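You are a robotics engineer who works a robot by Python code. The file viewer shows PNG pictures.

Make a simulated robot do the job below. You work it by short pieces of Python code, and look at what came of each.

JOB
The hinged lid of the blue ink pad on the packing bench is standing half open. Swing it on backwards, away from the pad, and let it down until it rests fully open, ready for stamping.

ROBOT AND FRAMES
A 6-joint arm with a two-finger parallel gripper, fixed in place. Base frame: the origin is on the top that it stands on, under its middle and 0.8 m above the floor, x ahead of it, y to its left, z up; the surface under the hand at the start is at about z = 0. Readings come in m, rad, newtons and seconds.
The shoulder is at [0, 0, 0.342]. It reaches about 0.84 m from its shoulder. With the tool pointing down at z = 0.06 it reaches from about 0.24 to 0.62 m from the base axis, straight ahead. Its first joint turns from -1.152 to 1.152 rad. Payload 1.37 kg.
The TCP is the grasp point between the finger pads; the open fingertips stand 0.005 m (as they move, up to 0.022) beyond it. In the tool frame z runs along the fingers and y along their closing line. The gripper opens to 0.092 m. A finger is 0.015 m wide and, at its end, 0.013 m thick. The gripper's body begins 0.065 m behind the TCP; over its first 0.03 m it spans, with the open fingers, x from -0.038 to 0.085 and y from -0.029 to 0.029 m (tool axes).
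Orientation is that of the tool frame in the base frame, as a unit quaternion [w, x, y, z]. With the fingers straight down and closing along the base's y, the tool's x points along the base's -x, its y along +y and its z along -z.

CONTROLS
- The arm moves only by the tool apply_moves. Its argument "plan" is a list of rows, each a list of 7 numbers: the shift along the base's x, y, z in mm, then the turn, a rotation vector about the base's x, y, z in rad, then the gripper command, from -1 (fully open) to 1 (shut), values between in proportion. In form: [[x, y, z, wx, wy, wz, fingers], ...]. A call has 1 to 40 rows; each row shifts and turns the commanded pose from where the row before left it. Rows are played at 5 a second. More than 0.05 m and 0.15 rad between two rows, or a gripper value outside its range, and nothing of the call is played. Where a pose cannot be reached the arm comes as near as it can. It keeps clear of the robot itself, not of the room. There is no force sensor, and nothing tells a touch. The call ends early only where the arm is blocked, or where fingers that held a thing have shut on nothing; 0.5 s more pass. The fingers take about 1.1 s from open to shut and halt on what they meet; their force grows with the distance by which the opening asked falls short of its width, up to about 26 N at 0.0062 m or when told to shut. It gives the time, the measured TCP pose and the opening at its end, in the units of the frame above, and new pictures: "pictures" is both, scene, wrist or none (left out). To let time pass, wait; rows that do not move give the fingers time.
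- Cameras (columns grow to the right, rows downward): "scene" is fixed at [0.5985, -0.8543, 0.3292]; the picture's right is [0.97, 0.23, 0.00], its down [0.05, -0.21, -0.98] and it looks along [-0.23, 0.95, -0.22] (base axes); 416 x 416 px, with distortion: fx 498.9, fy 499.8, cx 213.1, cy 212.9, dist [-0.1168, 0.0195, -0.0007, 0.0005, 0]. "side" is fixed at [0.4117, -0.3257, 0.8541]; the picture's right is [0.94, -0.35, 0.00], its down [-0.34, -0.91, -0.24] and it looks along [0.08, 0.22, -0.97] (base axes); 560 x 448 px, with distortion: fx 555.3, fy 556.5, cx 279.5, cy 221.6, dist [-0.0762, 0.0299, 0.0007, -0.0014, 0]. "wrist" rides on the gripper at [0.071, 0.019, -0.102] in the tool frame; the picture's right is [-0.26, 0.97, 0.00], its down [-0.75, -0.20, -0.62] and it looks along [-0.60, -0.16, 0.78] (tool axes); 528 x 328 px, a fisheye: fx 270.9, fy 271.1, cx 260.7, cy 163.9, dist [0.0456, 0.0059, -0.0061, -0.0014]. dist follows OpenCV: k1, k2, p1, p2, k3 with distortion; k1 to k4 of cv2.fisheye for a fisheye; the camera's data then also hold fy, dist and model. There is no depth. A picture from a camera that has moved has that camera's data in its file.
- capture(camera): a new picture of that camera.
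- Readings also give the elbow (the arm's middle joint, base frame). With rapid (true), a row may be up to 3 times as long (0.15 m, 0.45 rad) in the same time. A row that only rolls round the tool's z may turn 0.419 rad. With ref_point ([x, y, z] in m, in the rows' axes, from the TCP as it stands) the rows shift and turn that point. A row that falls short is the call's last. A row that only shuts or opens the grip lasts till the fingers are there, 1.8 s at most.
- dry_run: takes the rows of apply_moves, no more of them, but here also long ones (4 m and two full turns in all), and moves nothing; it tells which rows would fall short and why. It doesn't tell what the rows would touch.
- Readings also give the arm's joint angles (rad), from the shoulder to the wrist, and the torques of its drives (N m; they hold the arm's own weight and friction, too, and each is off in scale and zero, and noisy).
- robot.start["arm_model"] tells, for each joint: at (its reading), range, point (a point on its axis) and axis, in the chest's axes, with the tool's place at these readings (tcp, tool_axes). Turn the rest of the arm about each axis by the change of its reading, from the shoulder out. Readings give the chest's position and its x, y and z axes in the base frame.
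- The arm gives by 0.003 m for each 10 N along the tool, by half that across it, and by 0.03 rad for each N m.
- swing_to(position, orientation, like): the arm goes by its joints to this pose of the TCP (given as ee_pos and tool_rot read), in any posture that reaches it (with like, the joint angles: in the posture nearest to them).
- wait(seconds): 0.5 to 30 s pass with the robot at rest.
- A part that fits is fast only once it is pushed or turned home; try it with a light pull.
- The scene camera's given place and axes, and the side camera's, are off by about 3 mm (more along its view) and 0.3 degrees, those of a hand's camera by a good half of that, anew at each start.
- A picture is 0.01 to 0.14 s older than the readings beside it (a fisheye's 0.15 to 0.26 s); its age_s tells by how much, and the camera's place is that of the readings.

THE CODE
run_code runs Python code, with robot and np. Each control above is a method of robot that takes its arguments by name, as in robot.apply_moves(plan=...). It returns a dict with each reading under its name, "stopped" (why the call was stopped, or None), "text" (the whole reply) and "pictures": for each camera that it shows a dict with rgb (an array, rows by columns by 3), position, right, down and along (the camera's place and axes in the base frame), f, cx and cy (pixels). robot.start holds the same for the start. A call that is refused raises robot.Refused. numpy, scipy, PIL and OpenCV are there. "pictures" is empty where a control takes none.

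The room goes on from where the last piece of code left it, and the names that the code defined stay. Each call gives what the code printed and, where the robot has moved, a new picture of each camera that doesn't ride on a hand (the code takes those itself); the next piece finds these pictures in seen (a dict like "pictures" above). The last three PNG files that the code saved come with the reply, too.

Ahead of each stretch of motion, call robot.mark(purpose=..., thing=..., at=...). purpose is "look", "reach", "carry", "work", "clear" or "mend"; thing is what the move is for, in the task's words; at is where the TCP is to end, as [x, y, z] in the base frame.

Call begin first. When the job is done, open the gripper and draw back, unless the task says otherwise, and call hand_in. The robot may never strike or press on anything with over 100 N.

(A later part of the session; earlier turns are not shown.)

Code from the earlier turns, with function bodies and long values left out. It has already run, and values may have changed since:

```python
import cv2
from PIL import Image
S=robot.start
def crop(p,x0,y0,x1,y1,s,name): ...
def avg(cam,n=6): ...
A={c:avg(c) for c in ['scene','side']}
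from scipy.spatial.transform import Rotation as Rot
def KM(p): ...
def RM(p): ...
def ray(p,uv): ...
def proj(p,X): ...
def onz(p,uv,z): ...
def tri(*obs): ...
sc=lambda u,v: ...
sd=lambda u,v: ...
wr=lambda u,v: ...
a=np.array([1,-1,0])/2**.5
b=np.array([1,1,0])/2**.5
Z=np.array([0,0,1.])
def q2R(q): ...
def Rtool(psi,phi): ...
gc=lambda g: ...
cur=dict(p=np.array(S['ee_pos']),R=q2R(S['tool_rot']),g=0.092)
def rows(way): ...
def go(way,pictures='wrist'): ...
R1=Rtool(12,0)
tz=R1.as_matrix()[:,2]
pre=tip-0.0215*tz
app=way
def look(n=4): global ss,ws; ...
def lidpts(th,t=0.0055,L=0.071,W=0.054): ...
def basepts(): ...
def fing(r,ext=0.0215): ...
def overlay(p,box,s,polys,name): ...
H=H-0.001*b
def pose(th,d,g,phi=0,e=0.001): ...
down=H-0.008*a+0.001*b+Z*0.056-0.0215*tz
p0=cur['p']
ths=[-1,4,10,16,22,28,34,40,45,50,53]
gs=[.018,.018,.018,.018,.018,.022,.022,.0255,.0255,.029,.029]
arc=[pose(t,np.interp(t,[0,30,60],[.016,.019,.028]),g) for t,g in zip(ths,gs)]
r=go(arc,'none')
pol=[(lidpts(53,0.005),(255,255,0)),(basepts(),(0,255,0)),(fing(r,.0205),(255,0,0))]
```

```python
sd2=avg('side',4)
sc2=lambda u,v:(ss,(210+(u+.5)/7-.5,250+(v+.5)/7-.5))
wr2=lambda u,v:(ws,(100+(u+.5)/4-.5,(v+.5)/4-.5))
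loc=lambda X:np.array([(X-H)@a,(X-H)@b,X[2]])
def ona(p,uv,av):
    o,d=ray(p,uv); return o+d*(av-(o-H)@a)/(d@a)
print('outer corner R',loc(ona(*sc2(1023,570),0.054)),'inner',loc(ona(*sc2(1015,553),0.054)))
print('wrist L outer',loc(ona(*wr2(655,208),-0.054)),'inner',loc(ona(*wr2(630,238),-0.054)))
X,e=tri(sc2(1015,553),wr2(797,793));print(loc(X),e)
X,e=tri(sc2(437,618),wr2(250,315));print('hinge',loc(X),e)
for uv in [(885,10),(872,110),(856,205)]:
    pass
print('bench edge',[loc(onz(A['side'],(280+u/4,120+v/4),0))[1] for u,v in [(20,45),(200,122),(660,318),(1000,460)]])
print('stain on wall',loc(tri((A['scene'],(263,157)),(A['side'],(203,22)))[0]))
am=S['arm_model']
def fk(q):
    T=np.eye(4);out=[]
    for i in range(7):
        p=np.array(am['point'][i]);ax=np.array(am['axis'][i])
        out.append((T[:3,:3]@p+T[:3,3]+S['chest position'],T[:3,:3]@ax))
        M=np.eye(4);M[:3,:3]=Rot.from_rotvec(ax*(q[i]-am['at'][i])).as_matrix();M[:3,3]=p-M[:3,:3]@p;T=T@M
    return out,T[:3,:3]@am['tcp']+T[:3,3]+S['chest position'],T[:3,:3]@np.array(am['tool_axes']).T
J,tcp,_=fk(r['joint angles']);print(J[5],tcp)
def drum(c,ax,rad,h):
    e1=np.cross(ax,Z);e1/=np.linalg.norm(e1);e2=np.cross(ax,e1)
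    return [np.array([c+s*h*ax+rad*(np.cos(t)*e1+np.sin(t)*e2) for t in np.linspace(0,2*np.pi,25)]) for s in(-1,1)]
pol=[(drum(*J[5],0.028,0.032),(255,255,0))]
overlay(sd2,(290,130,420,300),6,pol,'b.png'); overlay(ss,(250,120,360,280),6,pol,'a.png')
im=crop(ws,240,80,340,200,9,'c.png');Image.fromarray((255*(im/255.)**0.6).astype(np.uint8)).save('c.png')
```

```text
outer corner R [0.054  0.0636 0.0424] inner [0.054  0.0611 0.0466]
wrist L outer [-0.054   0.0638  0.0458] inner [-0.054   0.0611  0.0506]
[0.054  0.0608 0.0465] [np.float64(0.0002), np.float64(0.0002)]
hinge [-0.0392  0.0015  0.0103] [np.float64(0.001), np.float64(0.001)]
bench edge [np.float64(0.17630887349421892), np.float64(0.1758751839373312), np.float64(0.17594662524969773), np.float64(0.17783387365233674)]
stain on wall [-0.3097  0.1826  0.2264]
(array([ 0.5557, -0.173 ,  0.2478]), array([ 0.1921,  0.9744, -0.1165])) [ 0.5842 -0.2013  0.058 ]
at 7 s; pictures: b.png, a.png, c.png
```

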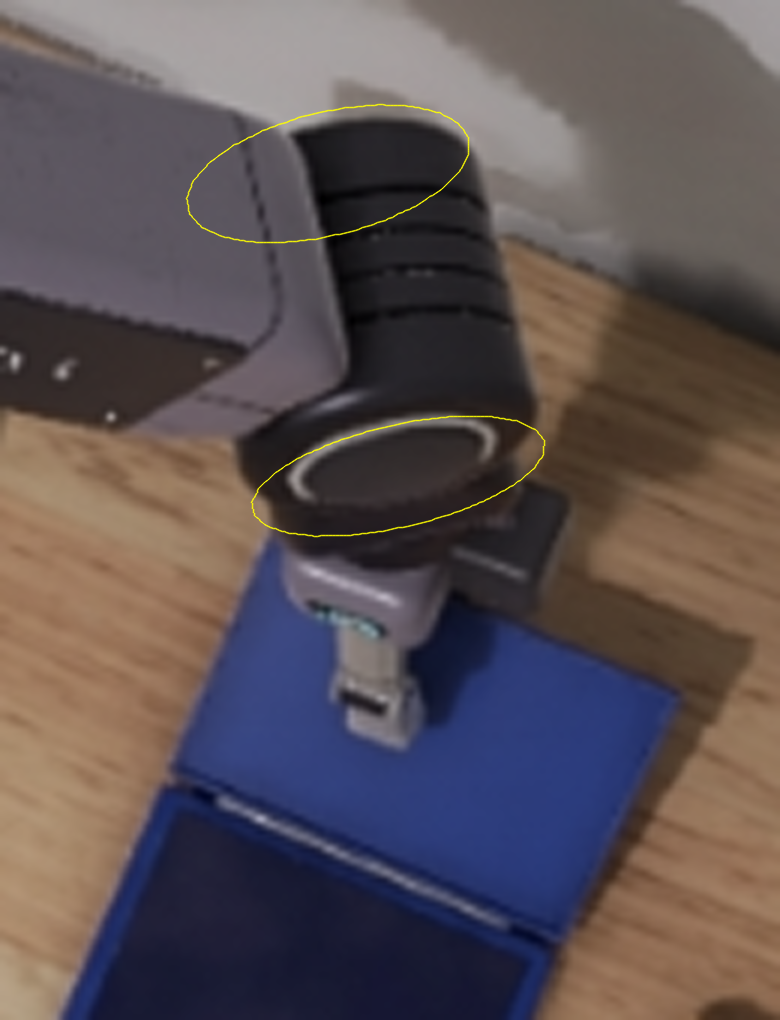

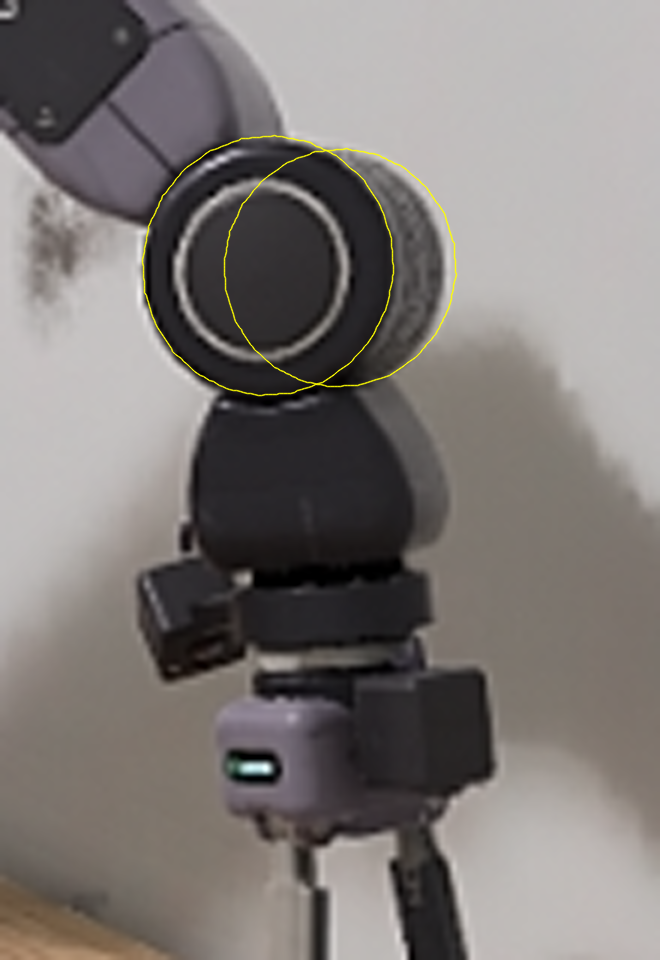

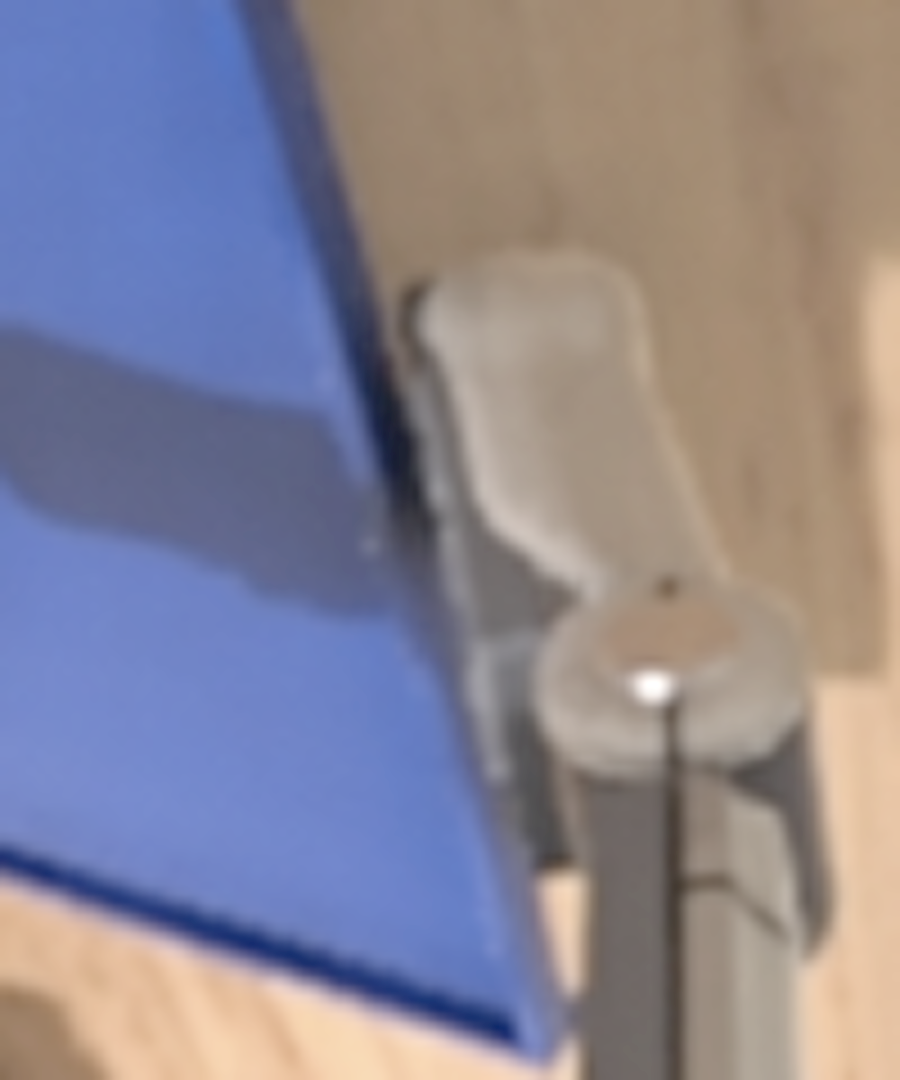

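```python
H2=H+0.001*b-0.0005*Z
Rc=0.0709;th0=62.2
Kf=lambda th,rc=Rc:H2-0.009*a+rc*(np.sin(np.radians(th))*b+np.cos(np.radians(th))*Z)
kt=np.array([0,0.0146,0.0145])
off=cur['p']+cur['R'].apply(kt)-Kf(th0);print('off',off)
way=[];N=14
for i in range(1,N+1):
    t=i/N;s=0.5*t+0.5*(3*t*t-2*t**3)
    u=min(1,t*1.15);R=Rtool(12,15*(0.4*u+0.6*(3*u*u-2*u**3)))
    way.append((Kf(th0+(84-th0)*s,Rc-0.0004*min(1,3*t))+off-R.apply(kt),R,0.029))
print(np.array(rows(way)))
d=robot.dry_run(plan=rows(way))['text'];print(d)
print('wrist',loc(way[-1][0]-way[-1][1].apply([0,0,.194])))
if 'every row' in d:
    robot.mark(purpose='work',thing='lid of the blue ink pad',at=way[-1][0].tolist())
    r=go(way,'none')
    look()
    pol=[(lidpts(80,0.005),(255,255,0)),(basepts(),(0,255,0)),(fing(r,.0205),(255,0,0))]
    overlay(ws,(100,0,400,250),4,pol,'c.png'); overlay(ss,(210,270,390,400),7,pol,'a.png')
```

```text
off [0.0012 0.0016 0.0009]
[[ 0.4397  0.4397 -0.9008 -0.0082  0.0082 -0.      0.3696]
 [ 0.5915  0.5915 -1.1511 -0.012   0.012  -0.      0.3696]
 [ 0.703   0.703  -1.3743 -0.015   0.015   0.      0.3696]
 [ 0.775   0.775  -1.569  -0.0173  0.0173 -0.      0.3696]
 [ 0.8281  0.8281 -1.7217 -0.0188  0.0188  0.      0.3696]
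 [ 0.8658  0.8658 -1.8319 -0.0196  0.0196  0.      0.3696]
 [ 0.8345  0.8345 -1.9239 -0.0197  0.0197 -0.      0.3696]
 [ 0.7754  0.7754 -1.9712 -0.019   0.019  -0.      0.3696]
 [ 0.693   0.693  -1.9696 -0.0176  0.0176  0.      0.3696]
 [ 0.592   0.592  -1.9157 -0.0154  0.0154 -0.      0.3696]
 [ 0.4769  0.4769 -1.8074 -0.0125  0.0125  0.      0.3696]
 [ 0.3517  0.3517 -1.6438 -0.0089  0.0089 -0.      0.3696]
 [ 0.1595  0.1595 -1.4757 -0.0011  0.0011  0.      0.3696]
 [ 0.0919  0.0919 -1.1462  0.      0.      0.      0.3696]]
every row is in reach
wrist [-0.0526  0.1118  0.2195]
clock: 9.8
ee_pos: [0.5937, -0.1932, 0.0366]
tool_rot: [0.047, 0.363, 0.917, -0.161]
opening: 0.0293
joint angles: [0.213, 1.473, 0.0, 0.672, -0.401, 0.993, 0.761]
joint torques: [-0.24, -15.47, 0.62, -5.0, -0.06, 0.18, -0.18]
elbow: [0.3523, -0.0768, 0.3485]
joints allow a turn about the tool's z of: [2.094, -3.665]
chest position: [-0.0008, -0.0008, 0.3417]
chest axes: [[1.0, 0.0, 0.0], [0.0, 1.0, 0.0], [0.0, 0.0, 1.0]]
cmd [ 0.5927 -0.1938  0.0362]
at 10 s; pictures: scene, side, c.png, a.png
```

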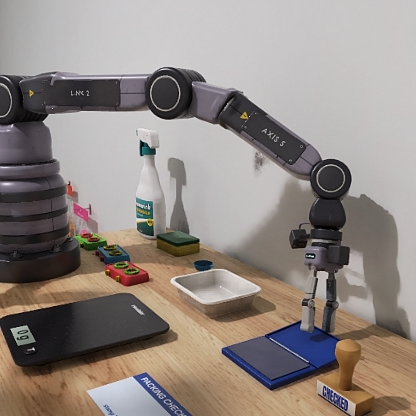

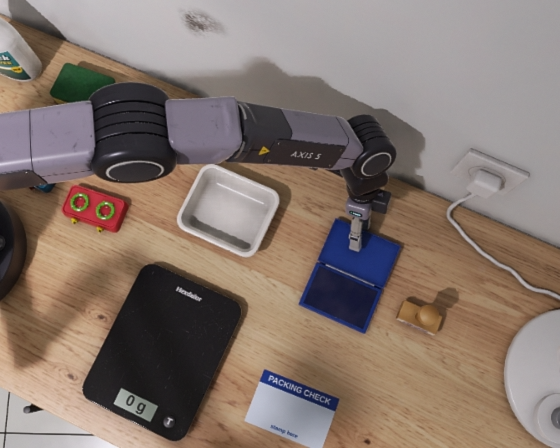

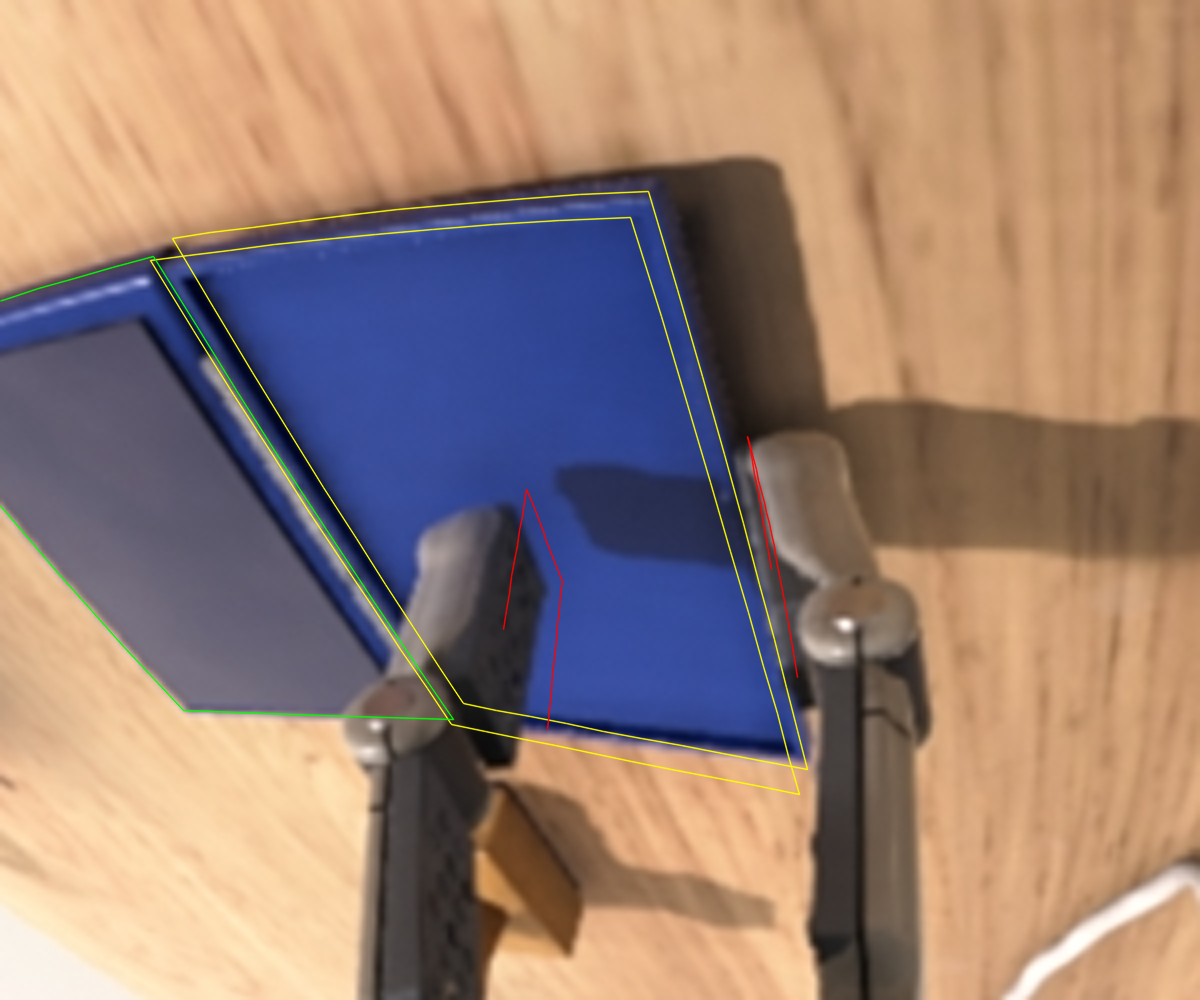

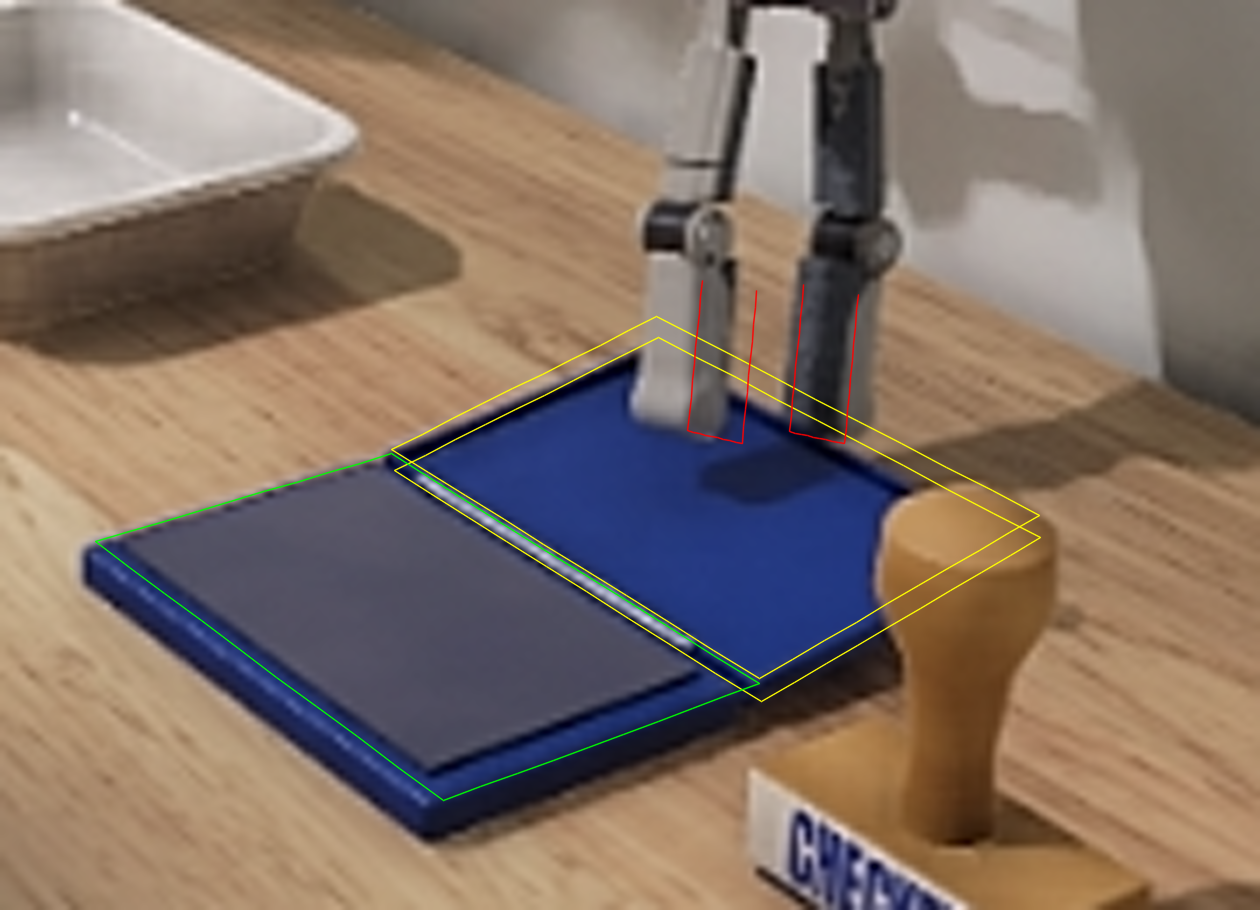

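```python
p0=cur['p'];R=cur['R']
way=[(p0+db*1e-3*b-dz*1e-3*Z,R,0.029) for db,dz in [(0.1,1.2),(0.2,2.8),(0.2,4.4),(0.3,5.6),(0.7,6.2),(1.4,6.3),(2.4,6.3),(3.6,6.2),(5,5.8)]]
d=robot.dry_run(plan=rows(way))['text'];print(d)
if 'every row' in d:
    robot.mark(purpose='work',thing='lid of the blue ink pad',at=way[-1][0].tolist())
    r=go(way,'none')
    look()
    H=H-0.002*b
    pol=[(lidpts(90,0.005),(255,255,0)),(basepts(),(0,255,0)),(fing(r,.0205),(255,0,0))]
    overlay(ws,(100,0,400,250),4,pol,'c.png'); overlay(ss,(210,270,390,400),7,pol,'a.png')
```

```text
every row is in reach
clock: 12.1
ee_pos: [0.5953, -0.1899, 0.0305]
tool_rot: [0.047, 0.364, 0.917, -0.16]
opening: 0.0293
joint angles: [0.206, 1.499, 0.0, 0.628, -0.396, 1.009, 0.761]
joint torques: [-0.27, -15.51, 0.57, -4.73, -0.15, 0.07, -0.12]
elbow: [0.3517, -0.0727, 0.3359]
joints allow a turn about the tool's z of: [2.269, -3.665]
chest position: [-0.0008, -0.0008, 0.3417]
chest axes: [[1.0, 0.0, 0.0], [0.0, 1.0, 0.0], [0.0, 0.0, 1.0]]
cmd [ 0.5963 -0.1903  0.0304]
at 12 s; pictures: scene, side, c.png, a.png
```

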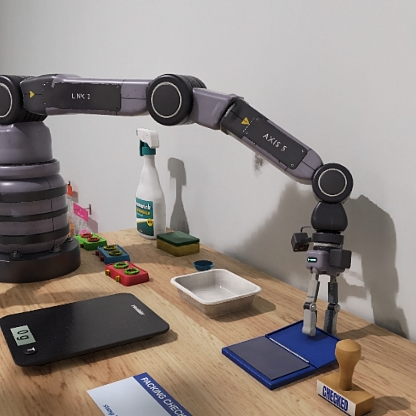

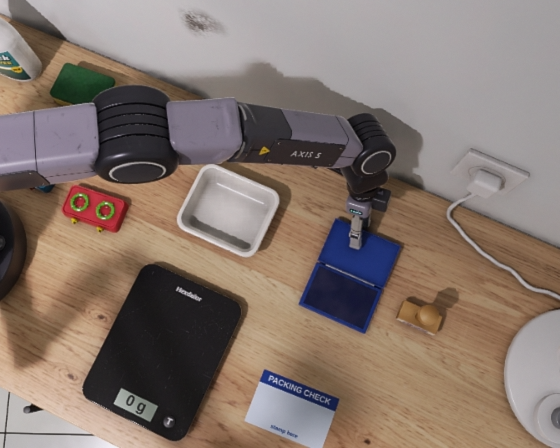

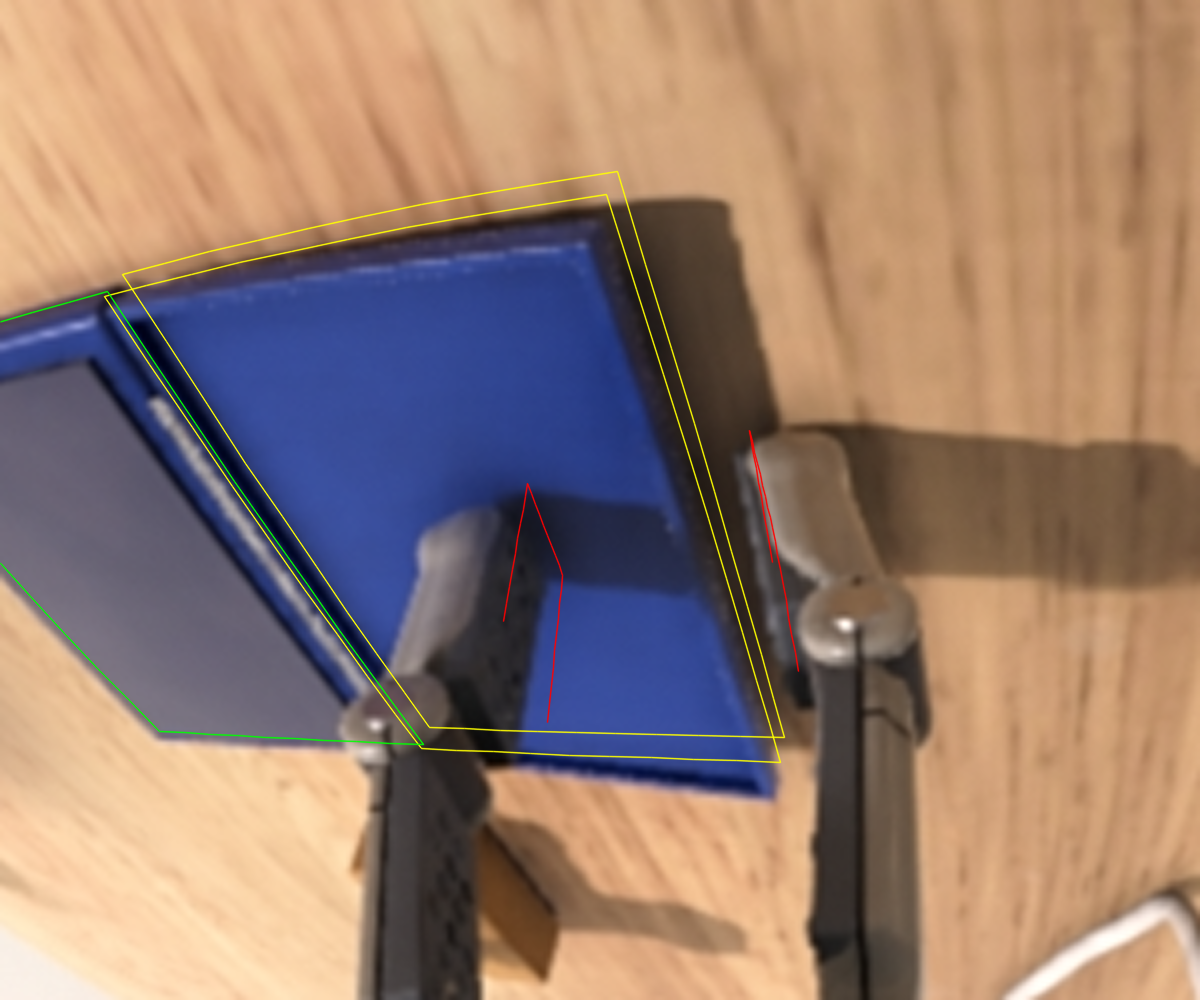

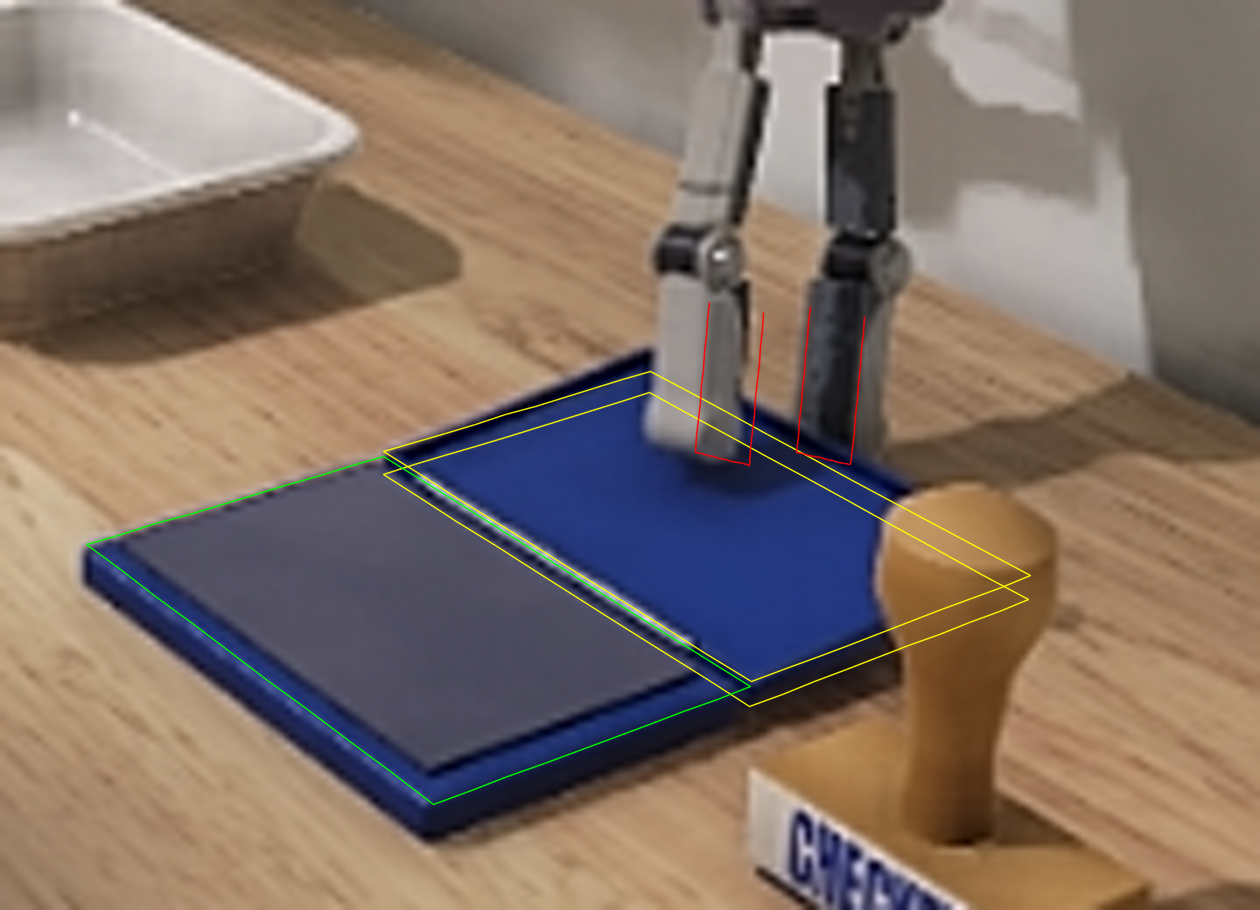

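```python
ss_prev=ss
p0=cur['p'];R0=cur['R']
p1=p0+0.024*Z+0.001*b
end=p0+0.15*Z-0.075*b-0.05*a
c1=p1+0.08*Z
way=[(p0+0.008*Z+0.0005*b,R0,0.029),(p1,R0,0.036)]
for s,g in zip([0.16,0.36,0.57,0.76,0.91,1.0],[.05,.064,.078,.092,.092,.092]):
    way.append(((1-s)**2*p1+2*s*(1-s)*c1+s*s*end,Rtool(12,15*(1-s)),g))
d=robot.dry_run(plan=rows(way))['text'];print(d)
if 'every row' in d:
    robot.mark(purpose='clear',thing='lid of the blue ink pad',at=end.tolist())
    r=go(way,'none')
    look(6);sd3=avg('side',6)
    crop(ss,210,270,390,400,7,'a.png')
    pol=[(lidpts(85,0.005)[:1],(255,255,0)),(basepts(),(0,255,0))]
    overlay(sd3,(285,205,420,345),7,pol,'b.png')
```

```text
every row is in reach
clock: 14.1
ee_pos: [0.5081, -0.2075, 0.1806]
tool_rot: [0.098, 0.379, 0.919, -0.038]
opening: 0.0923
joint angles: [0.36, 0.869, 0.0, 1.499, -0.148, 0.585, 0.541]
joint torques: [-0.32, -12.4, 0.37, -4.74, -0.01, 0.09, -0.1]
elbow: [0.2728, -0.103, 0.5511]
joints allow a turn about the tool's z of: [2.443, -3.491]
chest position: [-0.0008, -0.0008, 0.3417]
chest axes: [[1.0, 0.0, 0.0], [0.0, 1.0, 0.0], [0.0, 0.0, 1.0]]
cmd [ 0.5079 -0.2079  0.1804]
at 14 s; pictures: scene, side, c.png, a.png, b.png
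```

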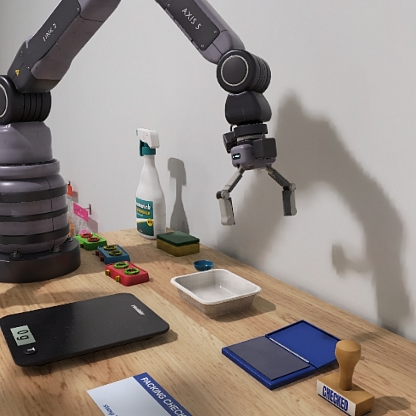

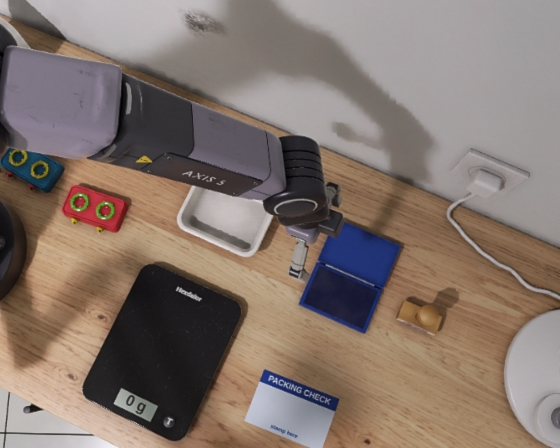

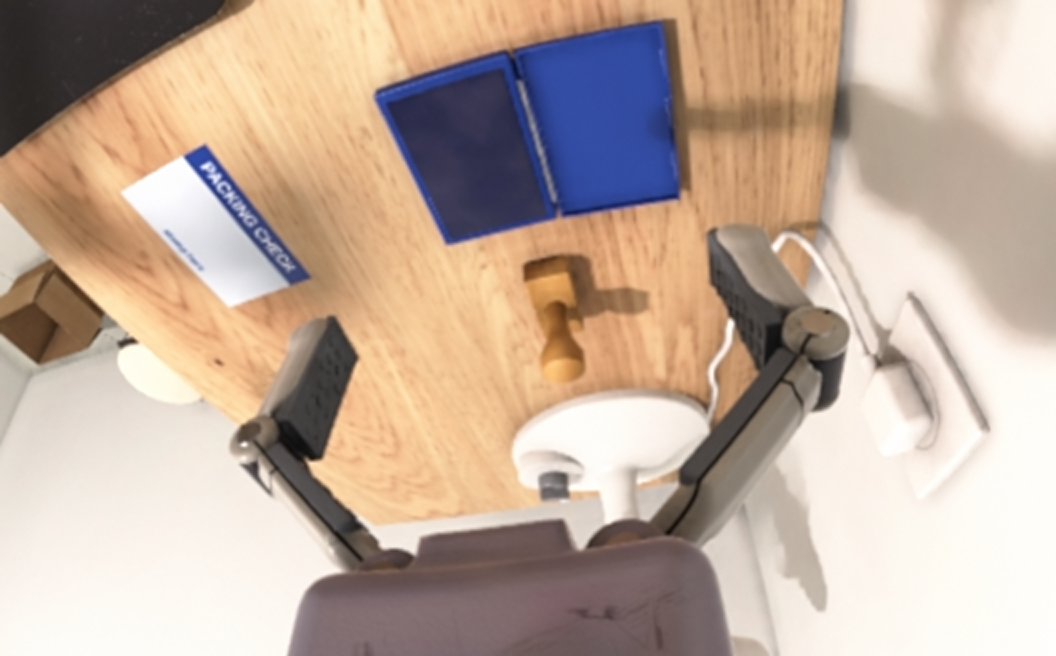

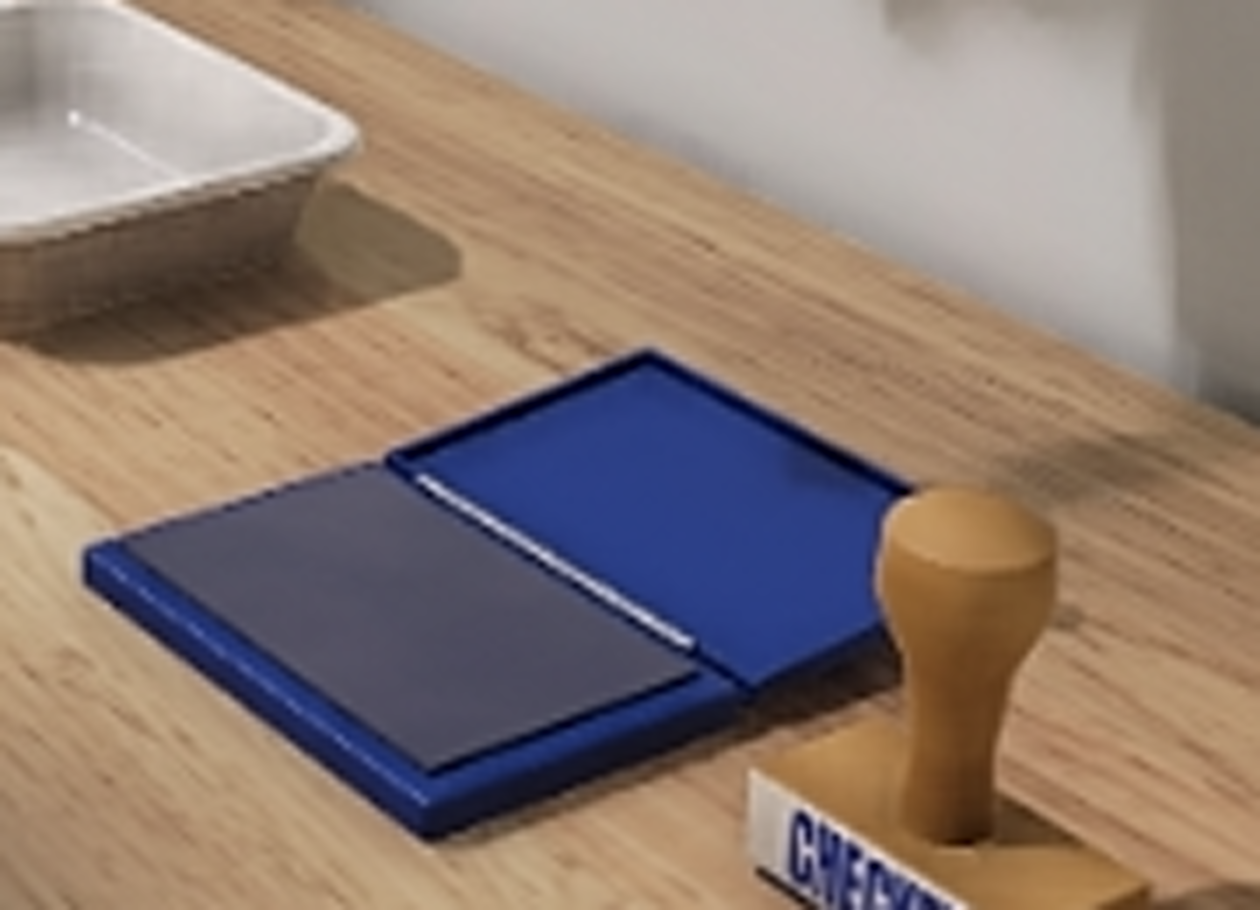

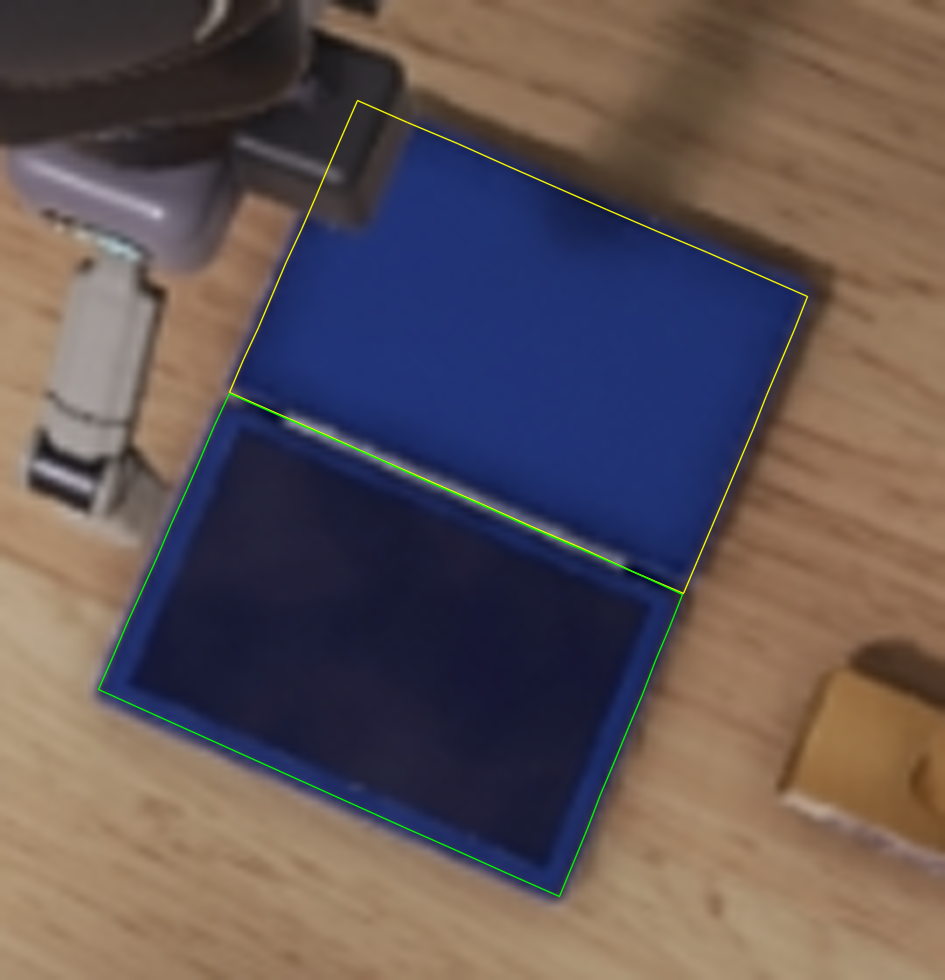

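```python
s3=lambda u,v:(ss,(210+(u+.5)/7-.5,270+(v+.5)/7-.5)); w3=lambda u,v:(ws,((u+.5)/2-.5,(v+.5)/2-.5))
f=loc(tri(s3(648,348),w3(661,24))[0]);h=loc(tri(s3(386,456),w3(515,50))[0]);fr=loc(tri(s3(84,548),w3(376,97))[0]);bb=loc(tri(s3(380,462),w3(508,53))[0])
print(f,h,bb,fr)
print('lid rise deg',np.degrees(np.arctan2(f[2]-h[2],f[1]-h[1])),'base',np.degrees(np.arctan2(bb[2]-fr[2],bb[1]-fr[1])))
```

```text
[-0.0536  0.0693  0.0167] [-0.0541 -0.0002  0.0098] [-0.0531 -0.0033  0.0097] [-0.0522 -0.0734  0.0107]
lid rise deg 5.647847042219198 base -0.8007561131711166
at 14 s; pictures: none, as the robot has not moved
```

Request:
hand_in()

```text
Handed in.
```

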